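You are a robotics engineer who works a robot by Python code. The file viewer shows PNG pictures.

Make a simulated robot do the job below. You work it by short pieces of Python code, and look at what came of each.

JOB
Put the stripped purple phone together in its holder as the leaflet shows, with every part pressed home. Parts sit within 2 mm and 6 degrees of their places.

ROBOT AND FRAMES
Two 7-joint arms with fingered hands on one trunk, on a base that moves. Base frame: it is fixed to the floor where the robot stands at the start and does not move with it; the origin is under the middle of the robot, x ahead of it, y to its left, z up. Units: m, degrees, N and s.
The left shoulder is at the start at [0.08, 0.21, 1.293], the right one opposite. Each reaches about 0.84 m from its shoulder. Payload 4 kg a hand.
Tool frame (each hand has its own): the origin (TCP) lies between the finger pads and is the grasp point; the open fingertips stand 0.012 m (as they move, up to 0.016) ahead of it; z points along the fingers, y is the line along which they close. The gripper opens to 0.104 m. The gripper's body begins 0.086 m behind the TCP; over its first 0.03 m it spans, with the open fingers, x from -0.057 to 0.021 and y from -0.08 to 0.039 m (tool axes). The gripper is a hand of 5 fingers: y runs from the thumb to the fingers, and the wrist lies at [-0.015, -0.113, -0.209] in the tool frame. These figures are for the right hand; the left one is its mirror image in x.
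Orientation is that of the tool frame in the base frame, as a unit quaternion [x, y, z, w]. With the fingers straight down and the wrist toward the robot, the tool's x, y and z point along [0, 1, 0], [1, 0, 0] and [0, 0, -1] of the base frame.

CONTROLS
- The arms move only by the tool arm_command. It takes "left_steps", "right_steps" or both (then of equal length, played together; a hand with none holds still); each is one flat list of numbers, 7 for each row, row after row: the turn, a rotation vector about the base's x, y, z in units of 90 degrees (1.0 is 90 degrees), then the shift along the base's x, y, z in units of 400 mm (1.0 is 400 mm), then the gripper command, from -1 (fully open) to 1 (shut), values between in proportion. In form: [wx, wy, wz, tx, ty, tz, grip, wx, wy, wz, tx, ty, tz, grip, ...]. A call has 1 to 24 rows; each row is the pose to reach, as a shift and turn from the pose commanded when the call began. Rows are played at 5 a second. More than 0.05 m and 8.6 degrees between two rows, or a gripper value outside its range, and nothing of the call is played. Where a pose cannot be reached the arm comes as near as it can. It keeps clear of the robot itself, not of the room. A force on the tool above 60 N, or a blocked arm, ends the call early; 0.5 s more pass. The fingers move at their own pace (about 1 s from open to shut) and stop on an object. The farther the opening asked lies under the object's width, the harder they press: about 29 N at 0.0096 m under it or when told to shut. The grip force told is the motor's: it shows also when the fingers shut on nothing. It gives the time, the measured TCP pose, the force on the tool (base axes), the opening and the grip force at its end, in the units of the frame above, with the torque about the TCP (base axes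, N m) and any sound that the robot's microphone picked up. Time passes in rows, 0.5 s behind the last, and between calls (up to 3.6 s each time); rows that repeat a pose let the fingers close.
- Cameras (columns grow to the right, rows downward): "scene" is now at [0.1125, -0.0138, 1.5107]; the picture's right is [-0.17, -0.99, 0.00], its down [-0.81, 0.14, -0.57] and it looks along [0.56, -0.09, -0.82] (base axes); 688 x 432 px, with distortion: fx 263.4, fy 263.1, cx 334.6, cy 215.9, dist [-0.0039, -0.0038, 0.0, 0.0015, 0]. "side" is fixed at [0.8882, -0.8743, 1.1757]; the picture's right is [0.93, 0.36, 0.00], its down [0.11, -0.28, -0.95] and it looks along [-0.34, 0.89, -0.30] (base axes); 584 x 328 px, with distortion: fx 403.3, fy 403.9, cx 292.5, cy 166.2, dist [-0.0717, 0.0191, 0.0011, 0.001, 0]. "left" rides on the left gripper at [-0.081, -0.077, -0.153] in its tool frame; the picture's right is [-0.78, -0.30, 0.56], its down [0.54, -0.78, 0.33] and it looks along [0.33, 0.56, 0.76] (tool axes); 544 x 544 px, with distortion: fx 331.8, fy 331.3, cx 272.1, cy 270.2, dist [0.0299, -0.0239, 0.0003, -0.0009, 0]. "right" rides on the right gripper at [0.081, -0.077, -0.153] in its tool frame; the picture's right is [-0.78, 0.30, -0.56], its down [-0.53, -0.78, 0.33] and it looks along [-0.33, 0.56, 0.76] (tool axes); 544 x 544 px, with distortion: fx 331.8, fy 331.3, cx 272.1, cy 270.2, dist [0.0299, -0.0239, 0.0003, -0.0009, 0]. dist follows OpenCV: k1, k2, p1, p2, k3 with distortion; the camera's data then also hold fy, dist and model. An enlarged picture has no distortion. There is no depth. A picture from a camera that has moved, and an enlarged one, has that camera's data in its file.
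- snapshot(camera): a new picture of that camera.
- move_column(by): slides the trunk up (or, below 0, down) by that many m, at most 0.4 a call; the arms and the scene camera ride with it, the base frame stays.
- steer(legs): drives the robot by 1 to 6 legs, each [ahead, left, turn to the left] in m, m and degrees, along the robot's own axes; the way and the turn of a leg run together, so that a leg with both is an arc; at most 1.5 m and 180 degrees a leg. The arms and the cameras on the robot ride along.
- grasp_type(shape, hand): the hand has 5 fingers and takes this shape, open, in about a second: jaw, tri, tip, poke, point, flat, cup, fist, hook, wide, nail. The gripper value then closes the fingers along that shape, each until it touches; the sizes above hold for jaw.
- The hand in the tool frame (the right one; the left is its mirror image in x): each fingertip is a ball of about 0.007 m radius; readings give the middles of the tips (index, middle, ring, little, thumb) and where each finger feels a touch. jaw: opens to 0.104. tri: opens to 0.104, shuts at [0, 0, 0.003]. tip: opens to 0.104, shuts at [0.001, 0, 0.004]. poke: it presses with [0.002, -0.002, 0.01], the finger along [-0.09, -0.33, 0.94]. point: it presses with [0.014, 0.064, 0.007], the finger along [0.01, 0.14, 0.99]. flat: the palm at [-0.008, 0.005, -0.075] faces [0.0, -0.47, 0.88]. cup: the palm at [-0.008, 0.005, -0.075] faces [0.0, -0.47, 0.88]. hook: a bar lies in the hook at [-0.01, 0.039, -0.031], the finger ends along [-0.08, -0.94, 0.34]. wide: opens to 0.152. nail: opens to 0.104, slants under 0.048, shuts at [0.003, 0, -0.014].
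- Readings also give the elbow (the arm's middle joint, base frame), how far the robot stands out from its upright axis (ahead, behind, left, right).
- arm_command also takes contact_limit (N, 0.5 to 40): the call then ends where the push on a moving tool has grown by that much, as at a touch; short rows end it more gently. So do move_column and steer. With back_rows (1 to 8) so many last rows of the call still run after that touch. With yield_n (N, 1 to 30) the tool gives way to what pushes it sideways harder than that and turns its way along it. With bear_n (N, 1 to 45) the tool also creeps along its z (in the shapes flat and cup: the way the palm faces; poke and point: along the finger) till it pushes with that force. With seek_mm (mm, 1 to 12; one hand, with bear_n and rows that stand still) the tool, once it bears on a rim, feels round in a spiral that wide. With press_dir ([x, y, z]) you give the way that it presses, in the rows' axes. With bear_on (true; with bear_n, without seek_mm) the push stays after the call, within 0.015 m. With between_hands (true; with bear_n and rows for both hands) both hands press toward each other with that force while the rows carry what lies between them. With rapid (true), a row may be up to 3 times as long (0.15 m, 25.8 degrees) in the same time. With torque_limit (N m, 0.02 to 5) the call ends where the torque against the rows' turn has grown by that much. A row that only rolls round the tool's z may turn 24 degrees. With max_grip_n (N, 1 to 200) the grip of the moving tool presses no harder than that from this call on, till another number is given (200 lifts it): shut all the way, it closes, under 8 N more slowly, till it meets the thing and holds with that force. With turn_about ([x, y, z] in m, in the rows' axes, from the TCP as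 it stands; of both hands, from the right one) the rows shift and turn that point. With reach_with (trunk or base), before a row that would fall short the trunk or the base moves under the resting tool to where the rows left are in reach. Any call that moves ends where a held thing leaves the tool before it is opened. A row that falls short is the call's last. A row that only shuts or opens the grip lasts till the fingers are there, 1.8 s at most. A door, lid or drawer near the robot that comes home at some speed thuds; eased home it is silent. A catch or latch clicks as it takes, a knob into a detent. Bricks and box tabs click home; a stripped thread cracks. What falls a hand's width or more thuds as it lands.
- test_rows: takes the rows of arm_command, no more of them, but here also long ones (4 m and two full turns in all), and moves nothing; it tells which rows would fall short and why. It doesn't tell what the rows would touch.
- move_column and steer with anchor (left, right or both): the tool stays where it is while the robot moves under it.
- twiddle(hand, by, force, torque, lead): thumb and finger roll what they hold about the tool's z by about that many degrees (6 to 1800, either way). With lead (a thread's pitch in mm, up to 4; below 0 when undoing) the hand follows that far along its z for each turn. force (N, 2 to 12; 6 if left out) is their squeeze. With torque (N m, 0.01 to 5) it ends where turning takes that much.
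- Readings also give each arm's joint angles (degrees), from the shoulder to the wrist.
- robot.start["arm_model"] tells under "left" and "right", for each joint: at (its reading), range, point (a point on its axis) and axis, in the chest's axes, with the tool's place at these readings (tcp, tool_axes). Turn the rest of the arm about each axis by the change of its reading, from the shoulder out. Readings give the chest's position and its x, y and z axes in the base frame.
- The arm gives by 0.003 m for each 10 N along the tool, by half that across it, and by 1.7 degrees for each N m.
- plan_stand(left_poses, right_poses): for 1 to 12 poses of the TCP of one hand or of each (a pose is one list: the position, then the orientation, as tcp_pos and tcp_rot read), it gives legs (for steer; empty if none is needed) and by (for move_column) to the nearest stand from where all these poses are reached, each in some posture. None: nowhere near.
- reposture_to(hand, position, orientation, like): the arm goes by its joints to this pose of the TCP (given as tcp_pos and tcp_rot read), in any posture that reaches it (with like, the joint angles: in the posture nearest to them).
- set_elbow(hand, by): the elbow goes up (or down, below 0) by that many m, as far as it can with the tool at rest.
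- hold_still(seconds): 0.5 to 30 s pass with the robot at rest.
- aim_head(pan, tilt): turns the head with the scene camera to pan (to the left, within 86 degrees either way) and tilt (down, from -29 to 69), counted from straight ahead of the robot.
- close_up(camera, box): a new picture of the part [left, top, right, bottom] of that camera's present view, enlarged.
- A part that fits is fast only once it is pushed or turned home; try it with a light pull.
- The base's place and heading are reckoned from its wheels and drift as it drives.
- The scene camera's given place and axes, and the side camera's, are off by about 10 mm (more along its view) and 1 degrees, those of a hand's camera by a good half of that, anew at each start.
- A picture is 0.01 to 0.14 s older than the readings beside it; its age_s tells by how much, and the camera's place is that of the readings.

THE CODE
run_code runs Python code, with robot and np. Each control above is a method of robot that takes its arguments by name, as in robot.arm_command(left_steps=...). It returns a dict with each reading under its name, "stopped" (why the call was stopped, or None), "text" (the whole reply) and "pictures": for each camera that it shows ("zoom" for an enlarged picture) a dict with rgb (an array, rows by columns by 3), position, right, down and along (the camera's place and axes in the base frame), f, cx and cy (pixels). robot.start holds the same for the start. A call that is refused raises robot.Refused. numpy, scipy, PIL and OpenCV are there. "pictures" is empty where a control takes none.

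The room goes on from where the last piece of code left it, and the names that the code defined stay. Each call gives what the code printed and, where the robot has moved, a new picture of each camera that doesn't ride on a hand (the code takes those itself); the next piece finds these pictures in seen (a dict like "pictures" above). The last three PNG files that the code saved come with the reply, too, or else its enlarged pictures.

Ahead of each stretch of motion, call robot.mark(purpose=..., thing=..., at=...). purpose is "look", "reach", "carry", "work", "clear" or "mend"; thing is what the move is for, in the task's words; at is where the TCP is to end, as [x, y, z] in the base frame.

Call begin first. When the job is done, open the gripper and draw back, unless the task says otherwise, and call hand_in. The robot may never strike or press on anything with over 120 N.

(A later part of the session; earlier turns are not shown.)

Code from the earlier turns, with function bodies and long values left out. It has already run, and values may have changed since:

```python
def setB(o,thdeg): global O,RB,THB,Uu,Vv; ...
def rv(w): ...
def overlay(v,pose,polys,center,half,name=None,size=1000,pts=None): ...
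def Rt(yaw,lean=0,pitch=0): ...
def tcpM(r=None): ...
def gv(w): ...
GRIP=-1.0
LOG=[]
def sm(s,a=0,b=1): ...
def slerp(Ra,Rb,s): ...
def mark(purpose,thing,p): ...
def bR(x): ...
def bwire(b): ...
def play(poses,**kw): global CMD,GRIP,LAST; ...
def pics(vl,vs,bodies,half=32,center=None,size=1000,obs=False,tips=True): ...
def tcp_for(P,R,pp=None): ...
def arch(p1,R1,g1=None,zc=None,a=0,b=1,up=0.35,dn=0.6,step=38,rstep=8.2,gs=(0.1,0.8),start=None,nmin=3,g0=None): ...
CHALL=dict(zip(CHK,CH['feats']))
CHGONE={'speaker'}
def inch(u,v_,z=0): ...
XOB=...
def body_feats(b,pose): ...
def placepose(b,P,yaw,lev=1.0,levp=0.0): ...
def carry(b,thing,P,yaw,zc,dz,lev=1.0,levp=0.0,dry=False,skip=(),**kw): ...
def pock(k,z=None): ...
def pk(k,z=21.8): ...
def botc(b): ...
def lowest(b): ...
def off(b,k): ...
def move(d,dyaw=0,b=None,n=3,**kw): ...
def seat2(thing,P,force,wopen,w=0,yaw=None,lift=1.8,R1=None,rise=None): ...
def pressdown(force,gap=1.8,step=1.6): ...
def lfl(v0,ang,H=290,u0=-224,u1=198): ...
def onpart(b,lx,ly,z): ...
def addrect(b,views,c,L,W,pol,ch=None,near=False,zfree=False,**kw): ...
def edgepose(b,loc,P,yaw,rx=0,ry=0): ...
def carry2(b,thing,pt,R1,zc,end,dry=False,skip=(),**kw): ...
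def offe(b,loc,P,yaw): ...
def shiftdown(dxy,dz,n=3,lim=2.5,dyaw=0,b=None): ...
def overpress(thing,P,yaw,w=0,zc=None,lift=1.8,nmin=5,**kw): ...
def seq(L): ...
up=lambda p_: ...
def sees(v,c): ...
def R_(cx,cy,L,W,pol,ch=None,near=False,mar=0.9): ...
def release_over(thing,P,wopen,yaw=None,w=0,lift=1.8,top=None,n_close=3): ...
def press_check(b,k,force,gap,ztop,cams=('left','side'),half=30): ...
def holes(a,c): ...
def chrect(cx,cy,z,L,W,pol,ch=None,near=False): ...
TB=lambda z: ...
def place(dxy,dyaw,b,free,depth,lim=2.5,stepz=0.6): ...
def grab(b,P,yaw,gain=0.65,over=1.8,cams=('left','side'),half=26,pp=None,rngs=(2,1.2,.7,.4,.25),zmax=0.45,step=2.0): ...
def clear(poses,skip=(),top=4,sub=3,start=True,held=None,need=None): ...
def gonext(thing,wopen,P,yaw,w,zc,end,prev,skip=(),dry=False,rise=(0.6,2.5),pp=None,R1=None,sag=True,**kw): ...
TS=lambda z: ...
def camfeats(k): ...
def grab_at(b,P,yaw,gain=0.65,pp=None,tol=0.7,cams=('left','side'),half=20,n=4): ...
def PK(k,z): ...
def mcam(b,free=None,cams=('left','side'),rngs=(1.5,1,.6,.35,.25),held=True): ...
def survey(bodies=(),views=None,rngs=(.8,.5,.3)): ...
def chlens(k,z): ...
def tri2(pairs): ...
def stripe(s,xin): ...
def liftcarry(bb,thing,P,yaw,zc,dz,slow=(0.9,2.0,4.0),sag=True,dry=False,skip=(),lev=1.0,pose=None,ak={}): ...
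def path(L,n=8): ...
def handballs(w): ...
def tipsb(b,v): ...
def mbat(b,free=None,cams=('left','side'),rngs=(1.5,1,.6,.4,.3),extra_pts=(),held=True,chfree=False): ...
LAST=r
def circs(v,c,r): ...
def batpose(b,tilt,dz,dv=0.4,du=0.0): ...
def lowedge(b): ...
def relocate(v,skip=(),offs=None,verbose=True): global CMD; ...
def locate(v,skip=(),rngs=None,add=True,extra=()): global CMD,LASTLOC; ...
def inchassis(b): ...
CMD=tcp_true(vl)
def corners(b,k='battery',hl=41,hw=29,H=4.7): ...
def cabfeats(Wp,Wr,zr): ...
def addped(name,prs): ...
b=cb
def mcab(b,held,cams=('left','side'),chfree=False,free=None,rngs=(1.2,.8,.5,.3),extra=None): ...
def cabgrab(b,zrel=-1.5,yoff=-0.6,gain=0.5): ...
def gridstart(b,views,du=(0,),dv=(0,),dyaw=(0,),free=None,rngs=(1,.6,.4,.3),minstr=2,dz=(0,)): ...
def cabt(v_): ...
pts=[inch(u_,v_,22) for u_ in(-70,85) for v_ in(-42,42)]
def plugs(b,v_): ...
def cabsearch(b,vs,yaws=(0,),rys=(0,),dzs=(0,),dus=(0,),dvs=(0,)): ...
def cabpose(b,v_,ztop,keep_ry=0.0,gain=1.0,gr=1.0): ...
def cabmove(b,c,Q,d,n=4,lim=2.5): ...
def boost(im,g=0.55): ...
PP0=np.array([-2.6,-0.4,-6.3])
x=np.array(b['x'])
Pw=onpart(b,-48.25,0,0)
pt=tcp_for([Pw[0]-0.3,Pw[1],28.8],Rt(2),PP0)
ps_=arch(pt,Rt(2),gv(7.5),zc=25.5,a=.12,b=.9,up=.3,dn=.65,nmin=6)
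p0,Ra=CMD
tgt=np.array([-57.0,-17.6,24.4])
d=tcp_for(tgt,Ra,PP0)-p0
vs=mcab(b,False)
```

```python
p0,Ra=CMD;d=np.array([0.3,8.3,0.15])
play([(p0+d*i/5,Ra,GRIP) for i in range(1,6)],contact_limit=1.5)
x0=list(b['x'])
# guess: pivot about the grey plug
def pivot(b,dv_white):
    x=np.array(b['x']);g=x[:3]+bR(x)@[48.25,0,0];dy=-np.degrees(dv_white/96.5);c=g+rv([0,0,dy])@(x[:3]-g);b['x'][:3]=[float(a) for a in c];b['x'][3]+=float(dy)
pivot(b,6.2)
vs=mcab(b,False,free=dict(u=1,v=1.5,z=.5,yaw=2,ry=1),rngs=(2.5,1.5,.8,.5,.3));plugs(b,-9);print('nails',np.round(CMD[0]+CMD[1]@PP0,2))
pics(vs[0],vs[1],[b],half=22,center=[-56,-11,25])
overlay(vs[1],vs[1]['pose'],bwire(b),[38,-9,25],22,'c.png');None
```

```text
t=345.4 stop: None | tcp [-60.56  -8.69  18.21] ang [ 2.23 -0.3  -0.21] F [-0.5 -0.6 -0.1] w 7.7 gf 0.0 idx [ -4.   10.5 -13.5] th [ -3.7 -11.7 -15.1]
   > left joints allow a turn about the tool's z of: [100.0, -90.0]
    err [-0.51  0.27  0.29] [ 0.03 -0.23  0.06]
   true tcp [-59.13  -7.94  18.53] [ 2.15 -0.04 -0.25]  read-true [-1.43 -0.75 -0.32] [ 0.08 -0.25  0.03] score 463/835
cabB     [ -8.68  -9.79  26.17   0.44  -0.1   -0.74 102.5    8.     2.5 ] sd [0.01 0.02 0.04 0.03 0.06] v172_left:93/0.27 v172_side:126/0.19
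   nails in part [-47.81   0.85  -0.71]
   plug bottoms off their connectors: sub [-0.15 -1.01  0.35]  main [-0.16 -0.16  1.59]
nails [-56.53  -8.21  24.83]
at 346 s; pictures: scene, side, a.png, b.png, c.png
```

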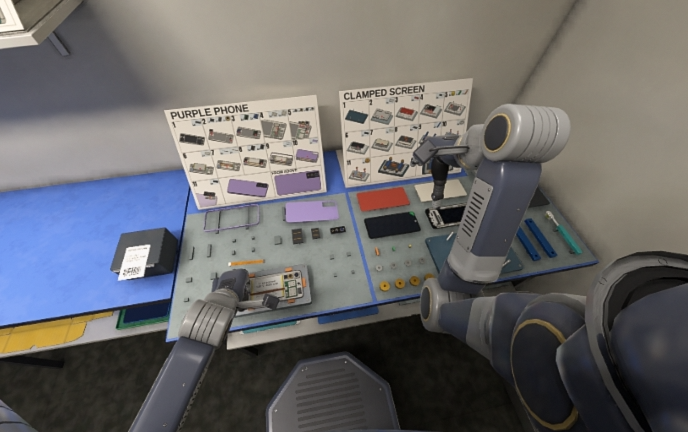

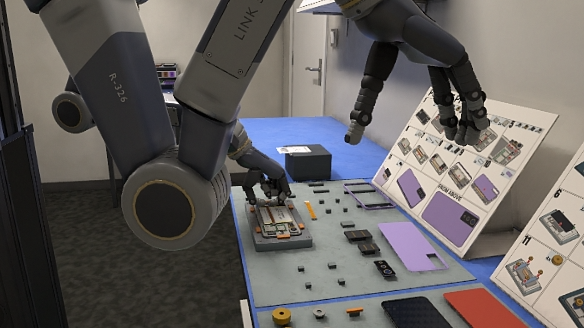

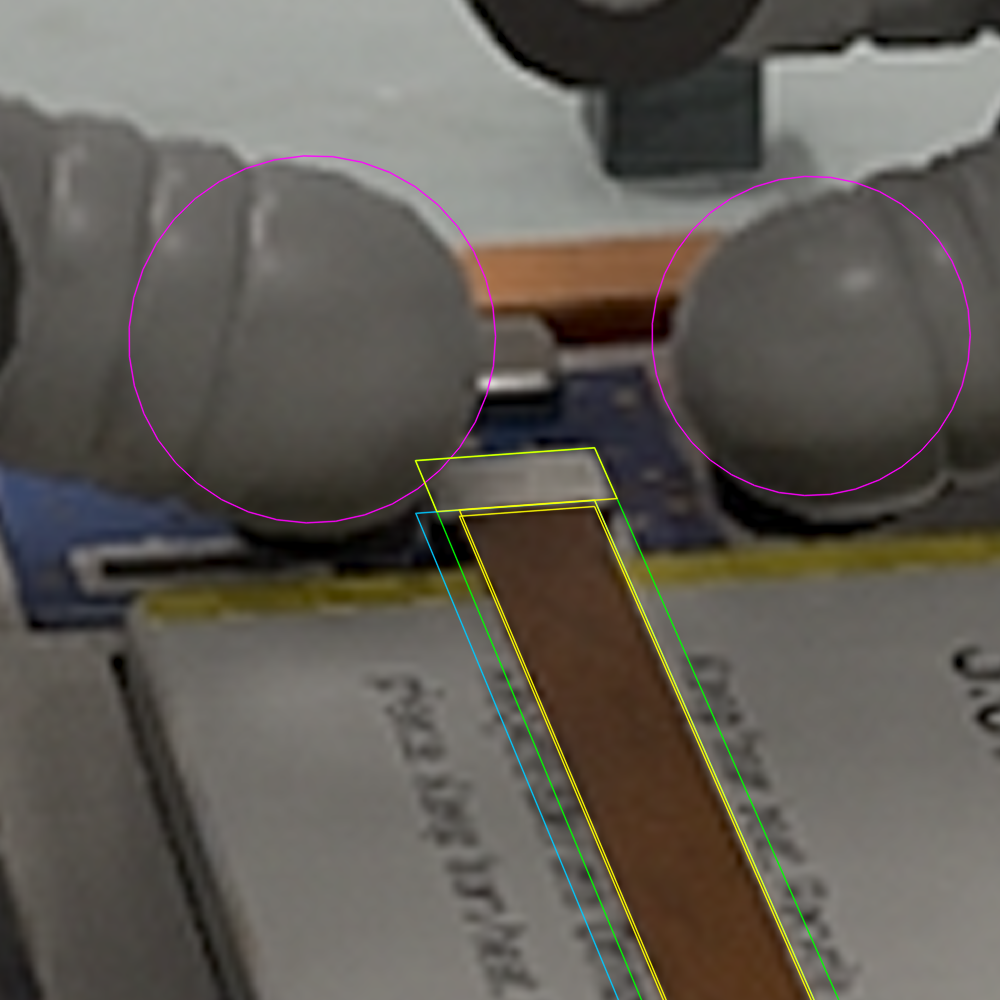

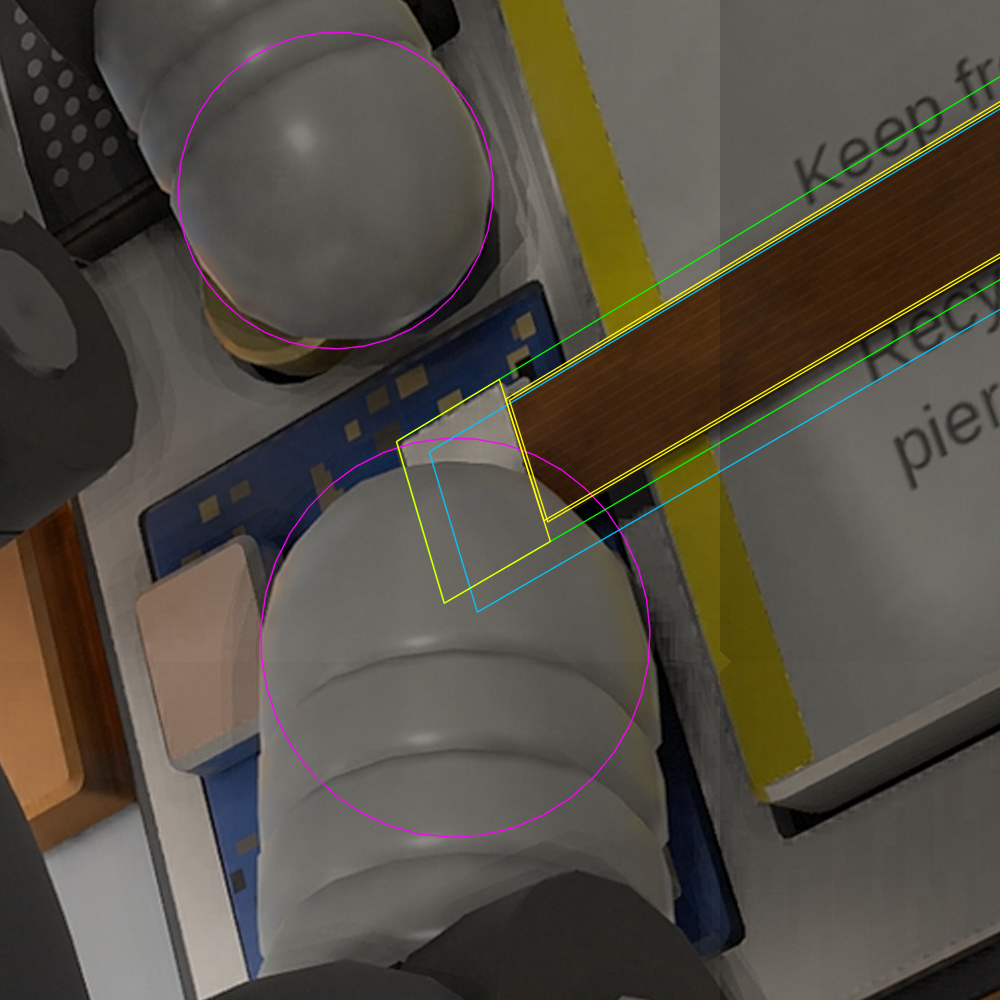

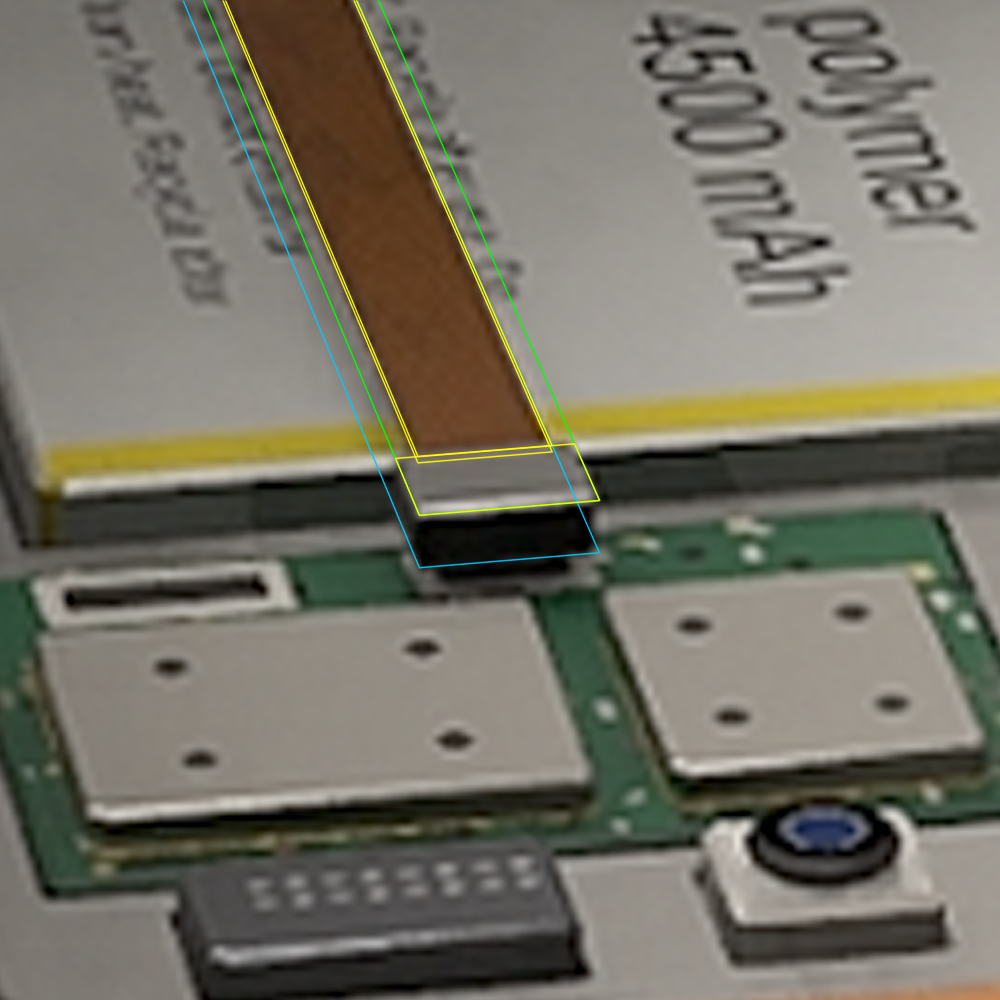

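```python
p0,Ra=CMD;d=np.array([0.0,0.85,0.0])
play([(p0+d*i/2,Ra,GRIP) for i in range(1,3)],contact_limit=1.5)
pivot(b,0.8)
vs=mcab(b,False,free=dict(u=1,v=1.5,z=.5,yaw=2,ry=1),rngs=(1.5,.8,.5,.3));plugs(b,-9);print('nails',np.round(CMD[0]+CMD[1]@PP0,2))
pics(vs[0],vs[1],[b],half=22,center=[-56,-11,25])
```

```text
t=346.1 stop: None | tcp [-60.5   -8.61  18.21] ang [ 2.23 -0.3  -0.21] F [-0.  -1.4 -0.1] w 7.7 gf 0.1 idx [ -4.   10.5 -13.5] th [ -3.7 -11.7 -15.1]
   > left joints allow a turn about the tool's z of: [100.0, -90.0]
    err [-1.37 -1.52 -0.32] [ 0.04 -0.25  0.08]
   true tcp [-59.    -7.85  18.57] [ 2.15 -0.05 -0.23]  read-true [-1.5  -0.76 -0.36] [ 0.08 -0.24  0.01] score 458/832
cabB     [ -8.67  -9.73  26.19   0.4   -0.1   -0.67 102.5    8.     2.5 ] sd [0.01 0.02 0.04 0.03 0.05] v173_left:95/0.18 v173_side:127/0.17
   nails in part [-47.69   0.84  -0.76]
   plug bottoms off their connectors: sub [-0.15 -0.91  0.43]  main [-0.16 -0.14  1.56]
nails [-56.4   -8.12  24.87]
at 346 s; pictures: scene, side, a.png, b.png
```

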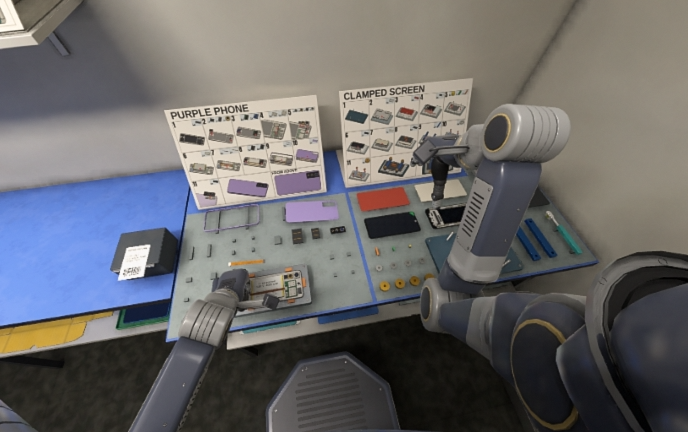

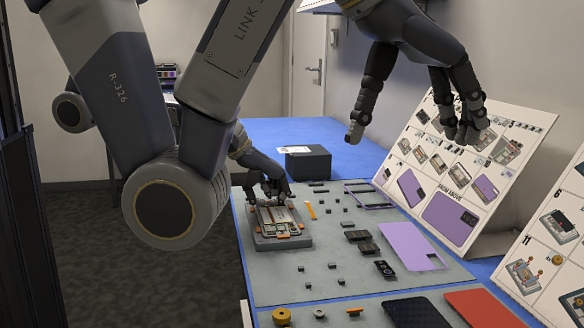

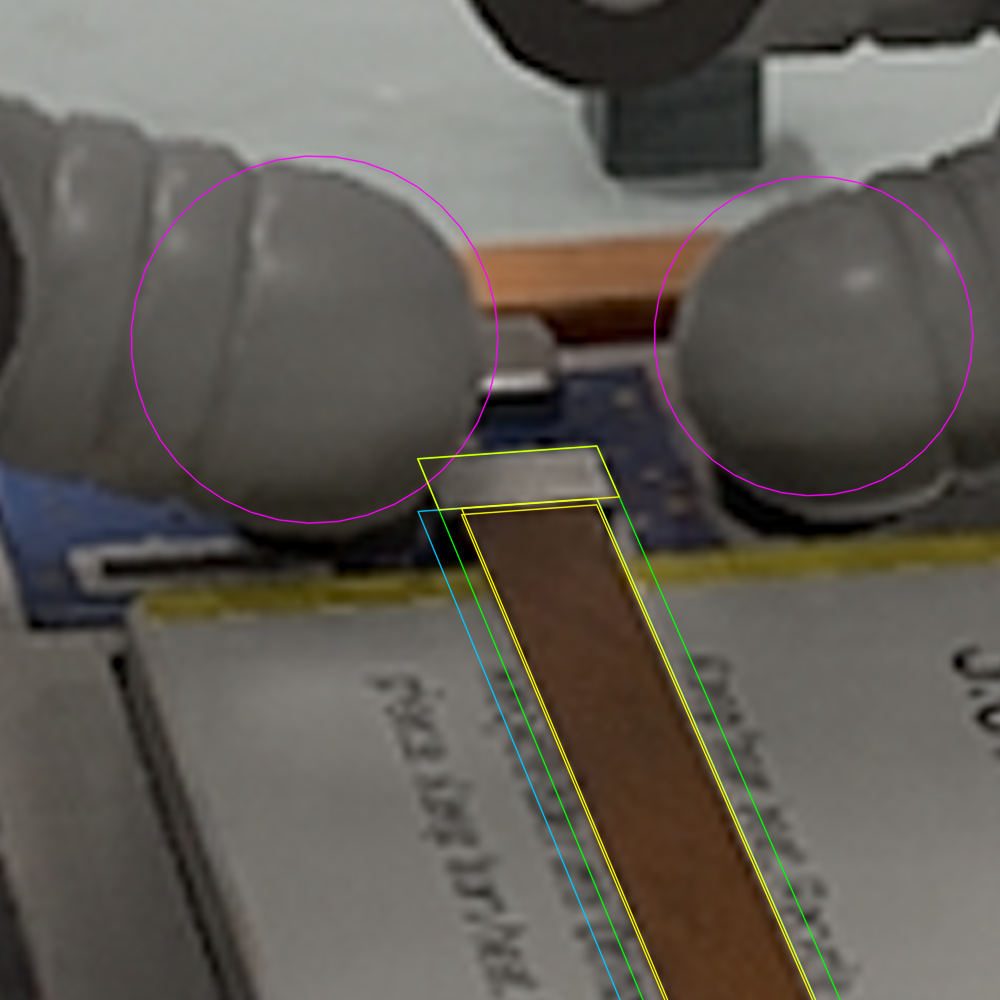

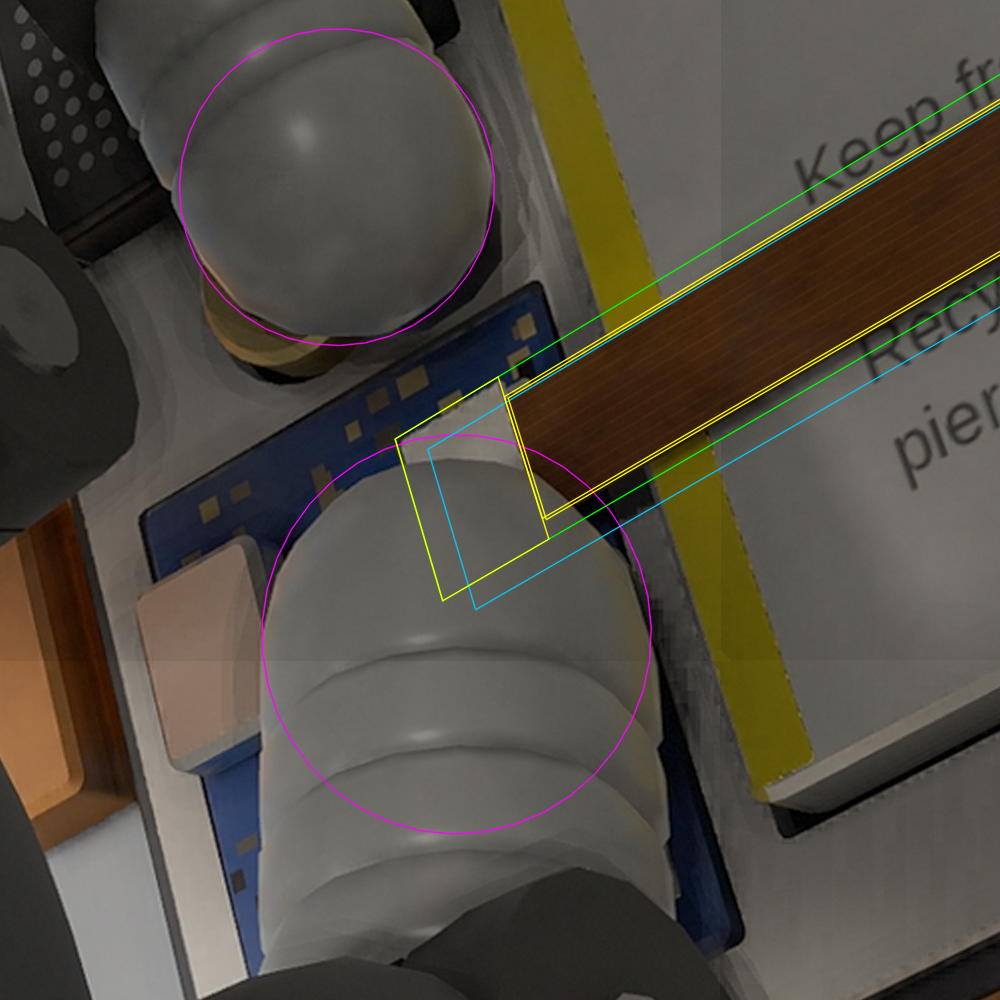

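```python
print(LAST['text'])
v=vs[0]
overlay(v,v['pose'],[],[-55,-8,24],9,'a.png')
overlay(vs[1],vs[1]['pose'],[],[-55,-8,24],12,'b.png')
overlay(v,v['pose'],[],[38,-9,24],12,'c.png')
for k in ('cSn','cSni','cMn','cMni','cSw','cSwi','cMw','cMwi'): print(k,CHALL[k])
```

```text
time: 346.1
left_tcp_pos: [0.5444, -0.1195, 0.8198]
left_tcp_rot: [0.454, 0.891, -0.003, 0.001]
left_wrist_force: [-1.2, -0.8, -0.1]
left_moment: [-0.01, 0.03, -0.02]
left_gripper_width: 0.0077
left_gripper_force: 0.1
left_shape: nail
left_fingertips: [[-0.004, 0.0105, -0.0135], [0.0088, -0.0037, -0.047], [0.024, -0.0062, -0.0557], [0.0359, -0.0082, -0.062], [-0.0037, -0.0117, -0.0151]]
left_joint angles: [-33.4, -24.4, 12.3, 110.3, -12.8, -53.4, 31.0]
left_elbow: [0.1484, -0.2341, 1.0284]
right_tcp_pos: [0.8518, -0.4354, 1.0828]
right_tcp_rot: [0.476, 0.88, -0.001, 0.0]
right_wrist_force: [0.5, 1.1, -0.4]
right_moment: [0.02, -0.02, 0.01]
right_gripper_width: 0.1036
right_gripper_force: 0.0
right_shape: jaw
right_fingertips: [[0.0052, 0.0576, 0.0032], [-0.0111, 0.0588, 0.0039], [-0.0283, 0.0582, 0.0004], [-0.043, 0.0565, -0.0185], [0.0009, -0.059, 0.0016]]
right_joint angles: [17.6, 28.3, 0.0, 122.4, 11.5, -114.6, -9.3]
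right_elbow: [0.638, -0.5485, 1.019]
left joints allow a turn about the tool's z of: [100.0, -90.0]
trunk travel left (down, up): [-0.668, 0.172]
robot x, y, heading: [0.3407, -0.4477, 33.1]
stands out: [0.513, 0.27, 0.347, 0.334]
chest position: [0.34, -0.4468, 1.2936]
chest axes: [[0.8367, 0.5477, -0.0015], [-0.5477, 0.8367, 0.0001], [0.0013, 0.0007, 1.0]]
head pan, tilt: [-9.5, 55.4]
cSn ('rect', {'c': array([-57. ,  -9. ,   0.9]), 'L': 5, 'W': 8, 'pol': 1, 'ch': None, 'near': False, 'mar': 0.9, 'step': 0.9})
cSni ('rect', {'c': array([-57. ,  -9. ,   0.9]), 'L': 2.54, 'W': 5.9399999999999995, 'pol': -1, 'ch': None, 'near': True, 'mar': 0.9, 'step': 0.9})
cMn ('rect', {'c': array([39.5, -9. ,  0.9]), 'L': 5, 'W': 8, 'pol': 1, 'ch': None, 'near': False, 'mar': 0.9, 'step': 0.9})
cMni ('rect', {'c': array([39.5, -9. ,  0.9]), 'L': 2.54, 'W': 5.9399999999999995, 'pol': -1, 'ch': None, 'near': True, 'mar': 0.9, 'step': 0.9})
cSw ('rect', {'c': array([-57. , -24. ,   0.9]), 'L': 5, 'W': 11, 'pol': 1, 'ch': None, 'near': False, 'mar': 0.9, 'step': 0.9})
cSwi ('rect', {'c': array([-57. , -24. ,   0.9]), 'L': 2.54, 'W': 8.94, 'pol': -1, 'ch': None, 'near': True, 'mar': 0.9, 'step': 0.9})
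cMw ('rect', {'c': array([ 39.5, -24. ,   0.9]), 'L': 5, 'W': 11, 'pol': 1, 'ch': None, 'near': False, 'mar': 0.9, 'step': 0.9})
cMwi ('rect', {'c': array([ 39.5, -24. ,   0.9]), 'L': 2.54, 'W': 8.94, 'pol': -1, 'ch': None, 'near': True, 'mar': 0.9, 'step': 0.9})
at 346 s; pictures: a.png, b.png, c.png
```

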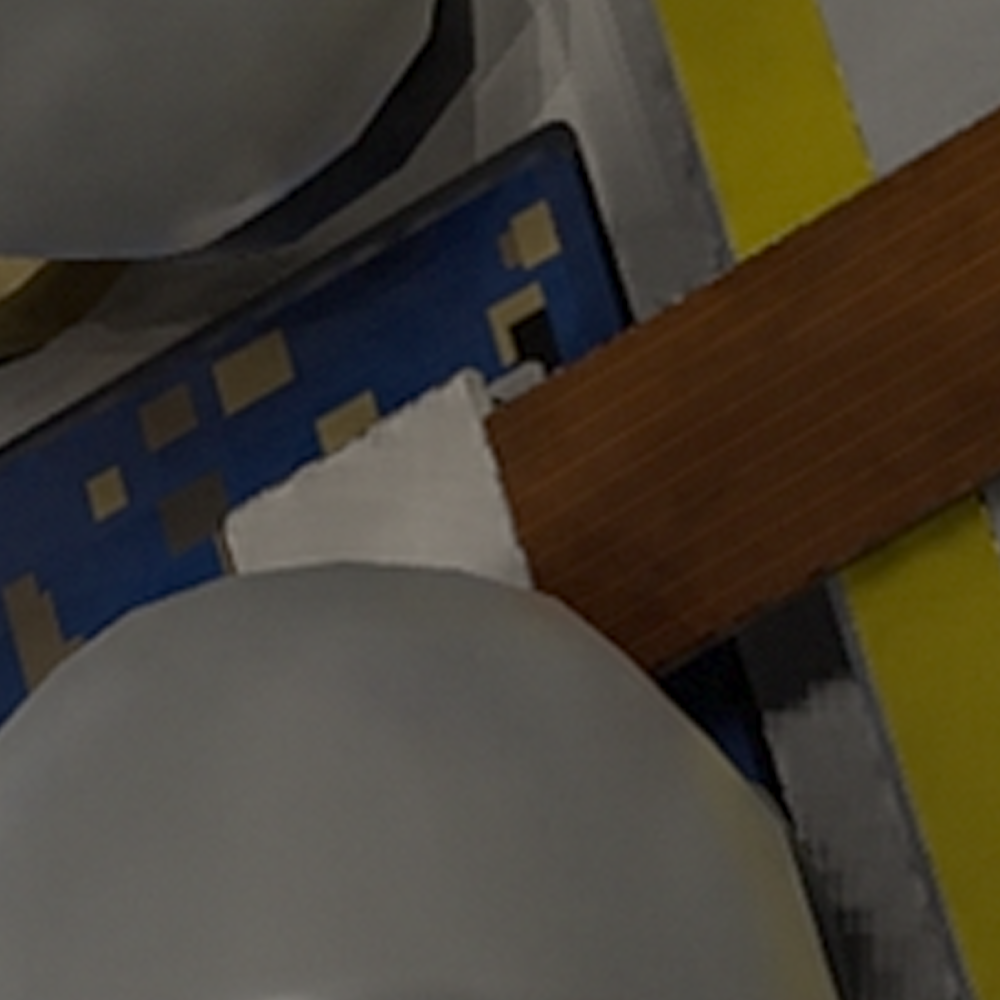

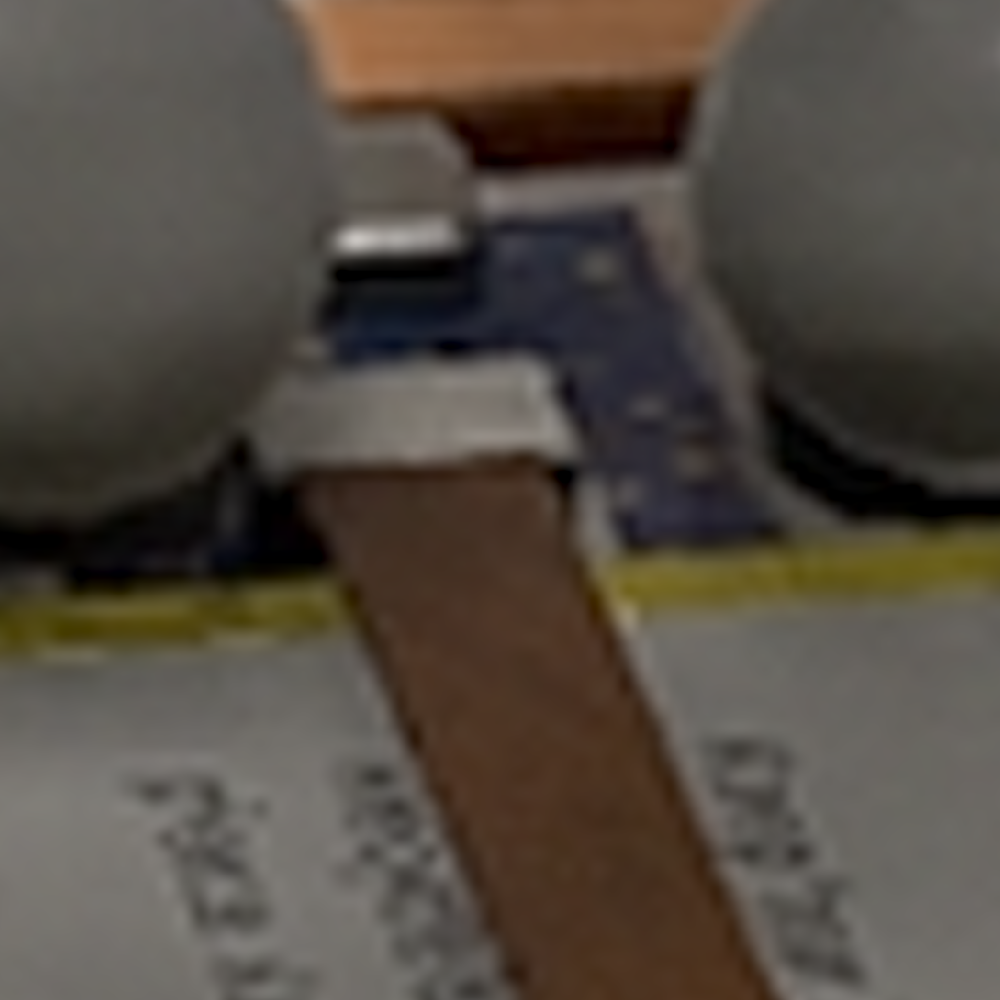

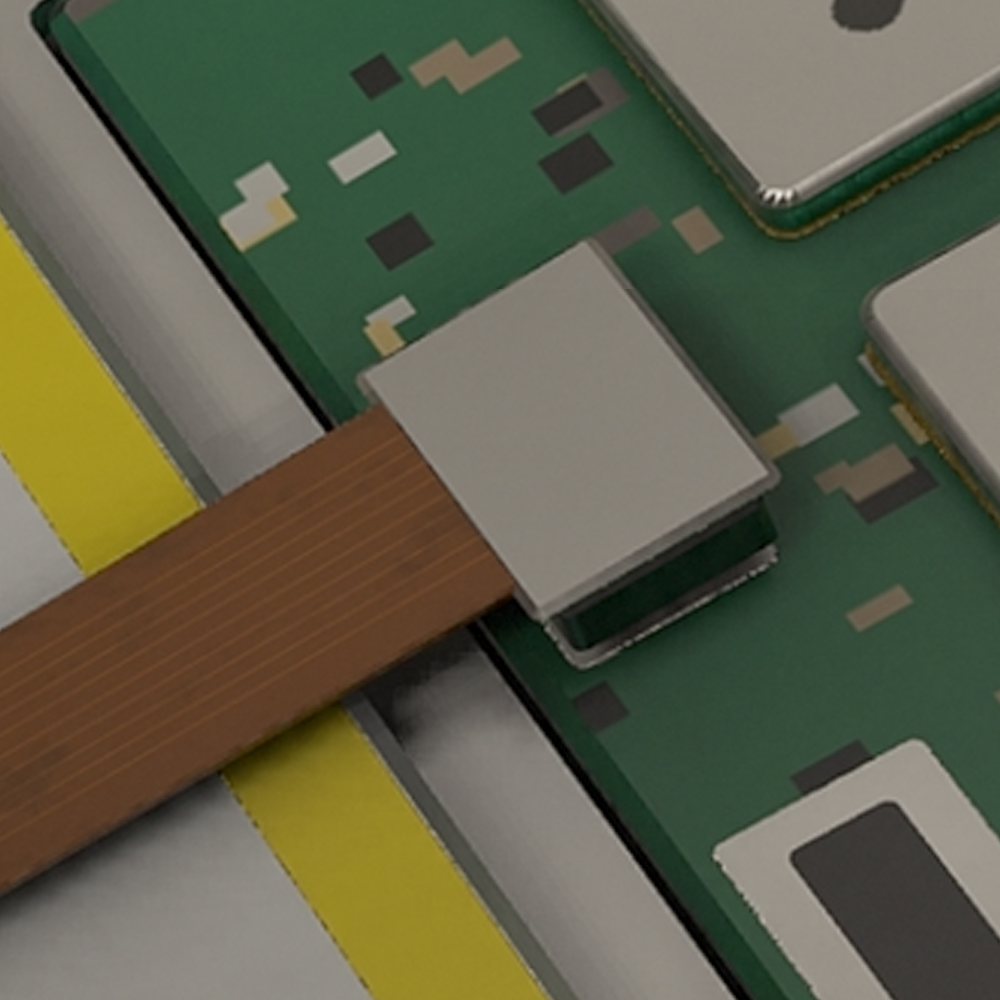

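```python
r=robot.hold_still(seconds=1.0);print(np.round(RB.T@np.array(r['left_wrist_force']),2));print([l for l in r['text'].split('\n') if 'touch' in l or 'force' in l or 'heard' in l])
print(np.round(tcpM(r)[0],2))
print([ (i,np.round(RB.T@np.array(l[1]['left_wrist_force']),1)) for i,l in enumerate(LOG[-8:])])
```

```text
[ 0.08 -0.06  0.9 ]
['left_wrist_force: [0.0, -0.1, 0.9]', 'left_mean force: [-0.17, 0.0, -0.01]', 'left_gripper_force: 0.1', 'right_wrist_force: [0.4, 1.5, -0.5]', 'right_mean force: [0.22, -0.17, -0.1]', 'right_gripper_force: 0.1']
[-60.5   -8.61  18.21]
[(0, array([-0.1,  0.2,  0.8])), (1, array([-0.4, -0.8,  0.5])), (2, array([-0.6, -0.8,  1.6])), (3, array([ 0.7, -0.4, -0.5])), (4, array([ 0.2, -0.5, -0.1])), (5, array([ 0.1, -0.1, -0.2])), (6, array([-0.5, -0.6, -0.1])), (7, array([-0. , -1.4, -0.1]))]
at 347 s; pictures: scene, side
```

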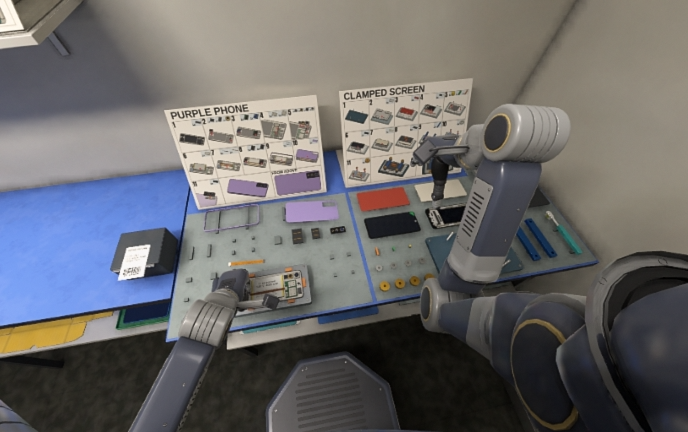

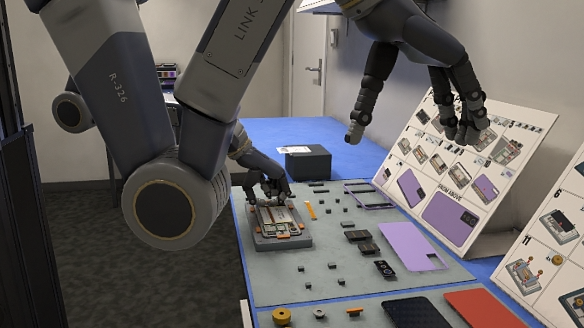

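```python
p0,Ra=CMD;d=np.array([-0.1,0.9,0.0])
play([(p0+d*i/2,Ra,GRIP) for i in range(1,3)],contact_limit=2.0)
pivot(b,0.8)
vs=mcab(b,False,free=dict(u=1,v=1.5,z=.5,yaw=2,ry=1),rngs=(1.5,.8,.5,.3));plugs(b,-9);print('nails',np.round(CMD[0]+CMD[1]@PP0,2))
pics(vs[0],vs[1],[b],half=22,center=[-56,-11,25])
```

```text
t=347.7 stop: None | tcp [-59.53  -6.25  17.41] ang [ 2.23 -0.3  -0.21] F [-0.1 -0.2  0.2] w 7.7 gf 0.0 idx [ -4.   10.5 -13.5] th [ -3.7 -11.7 -15.1]
   > left joints allow a turn about the tool's z of: [100.0, -90.0]
    err [-0.43  0.69 -1.16] [ 0.02 -0.24  0.08]
   true tcp [-58.97  -6.94  18.08] [ 2.14 -0.05 -0.23]  read-true [-0.56  0.69 -0.68] [ 0.09 -0.25  0.02] score 459/828
cabB     [ -8.67  -9.32  26.15  -0.12  -0.1   -0.74 102.5    8.     2.5 ] sd [0.01 0.02 0.04 0.03 0.05] v174_left:91/0.24 v174_side:129/0.23
   nails in part [-47.66   0.91  -1.14]
   plug bottoms off their connectors: sub [-0.15 -0.06  0.33]  main [-0.16 -0.17  1.58]
nails [-56.36  -7.22  24.39]
at 348 s; pictures: scene, side, a.png, b.png
```

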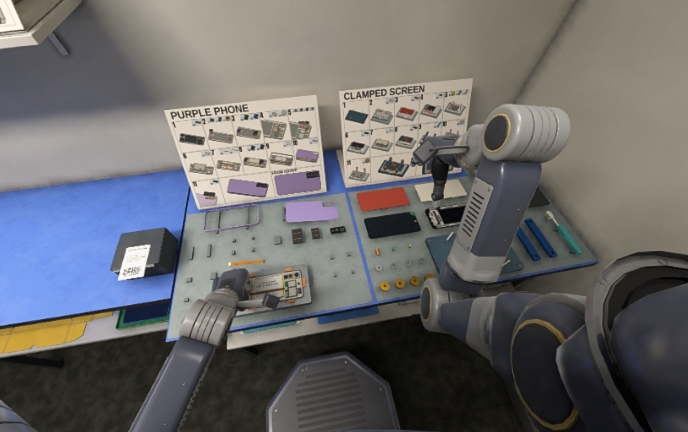

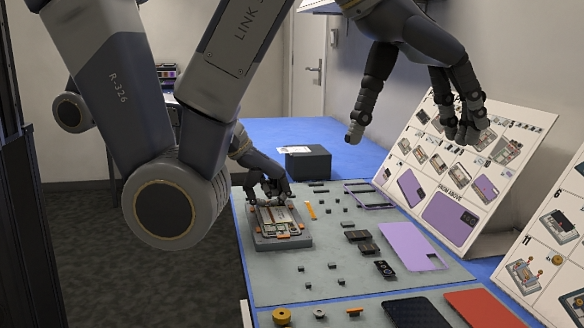

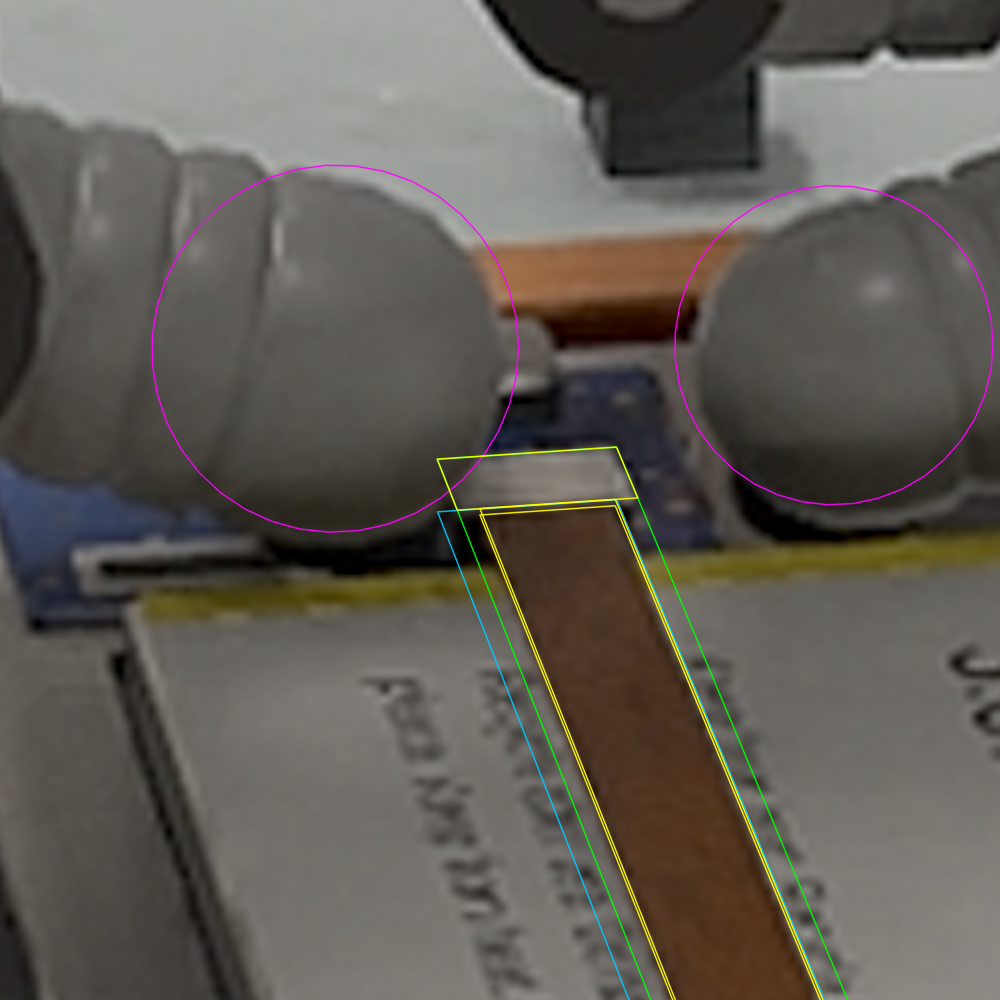

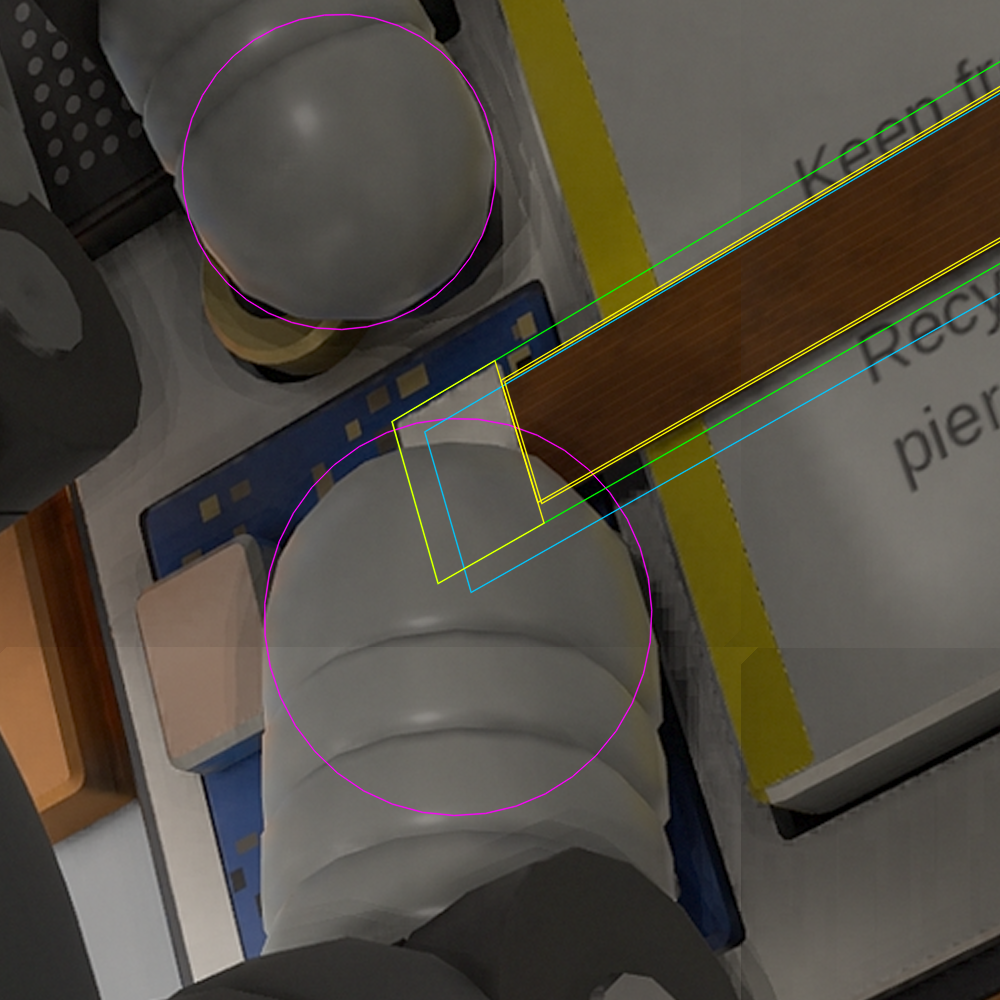

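```python
p0,Ra=CMD;R1=Rt(1.0);ppc=np.array([-3.0,-2.3,-6.3])
Pw=inch(-57,-9,25.5);pt=tcp_for(Pw+[0,0,2.0],R1,ppc);print(np.round(pt-p0,2))
mark('work','brown flex cable',pt-[0,0,2.0])
top=p0[2]+4.0
ps_=[(p0+[0,-0.7,0.2],Ra,GRIP),(p0+[0,-1.2,2.0],Ra,GRIP),(np.r_[p0[0],p0[1]-1.2,top],Ra,GRIP),
     (np.r_[(p0[0]+pt[0])/2,(p0[1]-1.2+pt[1])/2,top],slerp(Ra,R1,.5),gv(3)),(np.r_[pt[:2],top-0.3],R1,1.0),(pt,R1,1.0)]
play(ps_)
vs=mcab(b,False,free=dict(u=1,v=1.5,z=.5,yaw=2,ry=1),rngs=(1.5,.8,.5,.3));plugs(b,-9);print('press point',np.round(CMD[0]+CMD[1]@ppc,2),'target',np.round(Pw,2))
pics(vs[0],vs[1],[b],half=22,center=[-56,-11,25])
```

```text
[-0.81  0.03  3.12]
t=349.4 stop: None | tcp [-59.03  -8.03  21.31] ang [ 0.95 -0.39  0.1 ] F [0.2 0.8 0. ] w 0.1 gf 4.8 idx [ -3.7   4.3 -14.1] th [ -3.6  -6.5 -14.9]
   > left joints allow a turn about the tool's z of: [100.0, -90.0]
    err [ 0.74 -1.12  0.11] [ 0.1  -0.39 -0.05]
   true tcp [-59.95  -7.32  20.43] [ 0.87 -0.12  0.08]  read-true [ 0.92 -0.71  0.88] [ 0.08 -0.27  0.01] score 479/895
cabB     [ -8.66  -9.25  26.17  -0.15  -0.1   -0.71 102.5    8.     2.5 ] sd [0.01 0.03 0.05 0.04 0.07] v175_left:93/0.15 v175_side:115/0.22
   nails in part [-48.67   0.32   1.17]
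   plug bottoms off their connectors: sub [-0.14  0.04  0.37]  main [-0.15 -0.12  1.57]
press point [-56.93  -9.59  26.73] target [-56.74  -9.16  25.5 ]
at 349 s; pictures: scene, side, a.png, b.png
```

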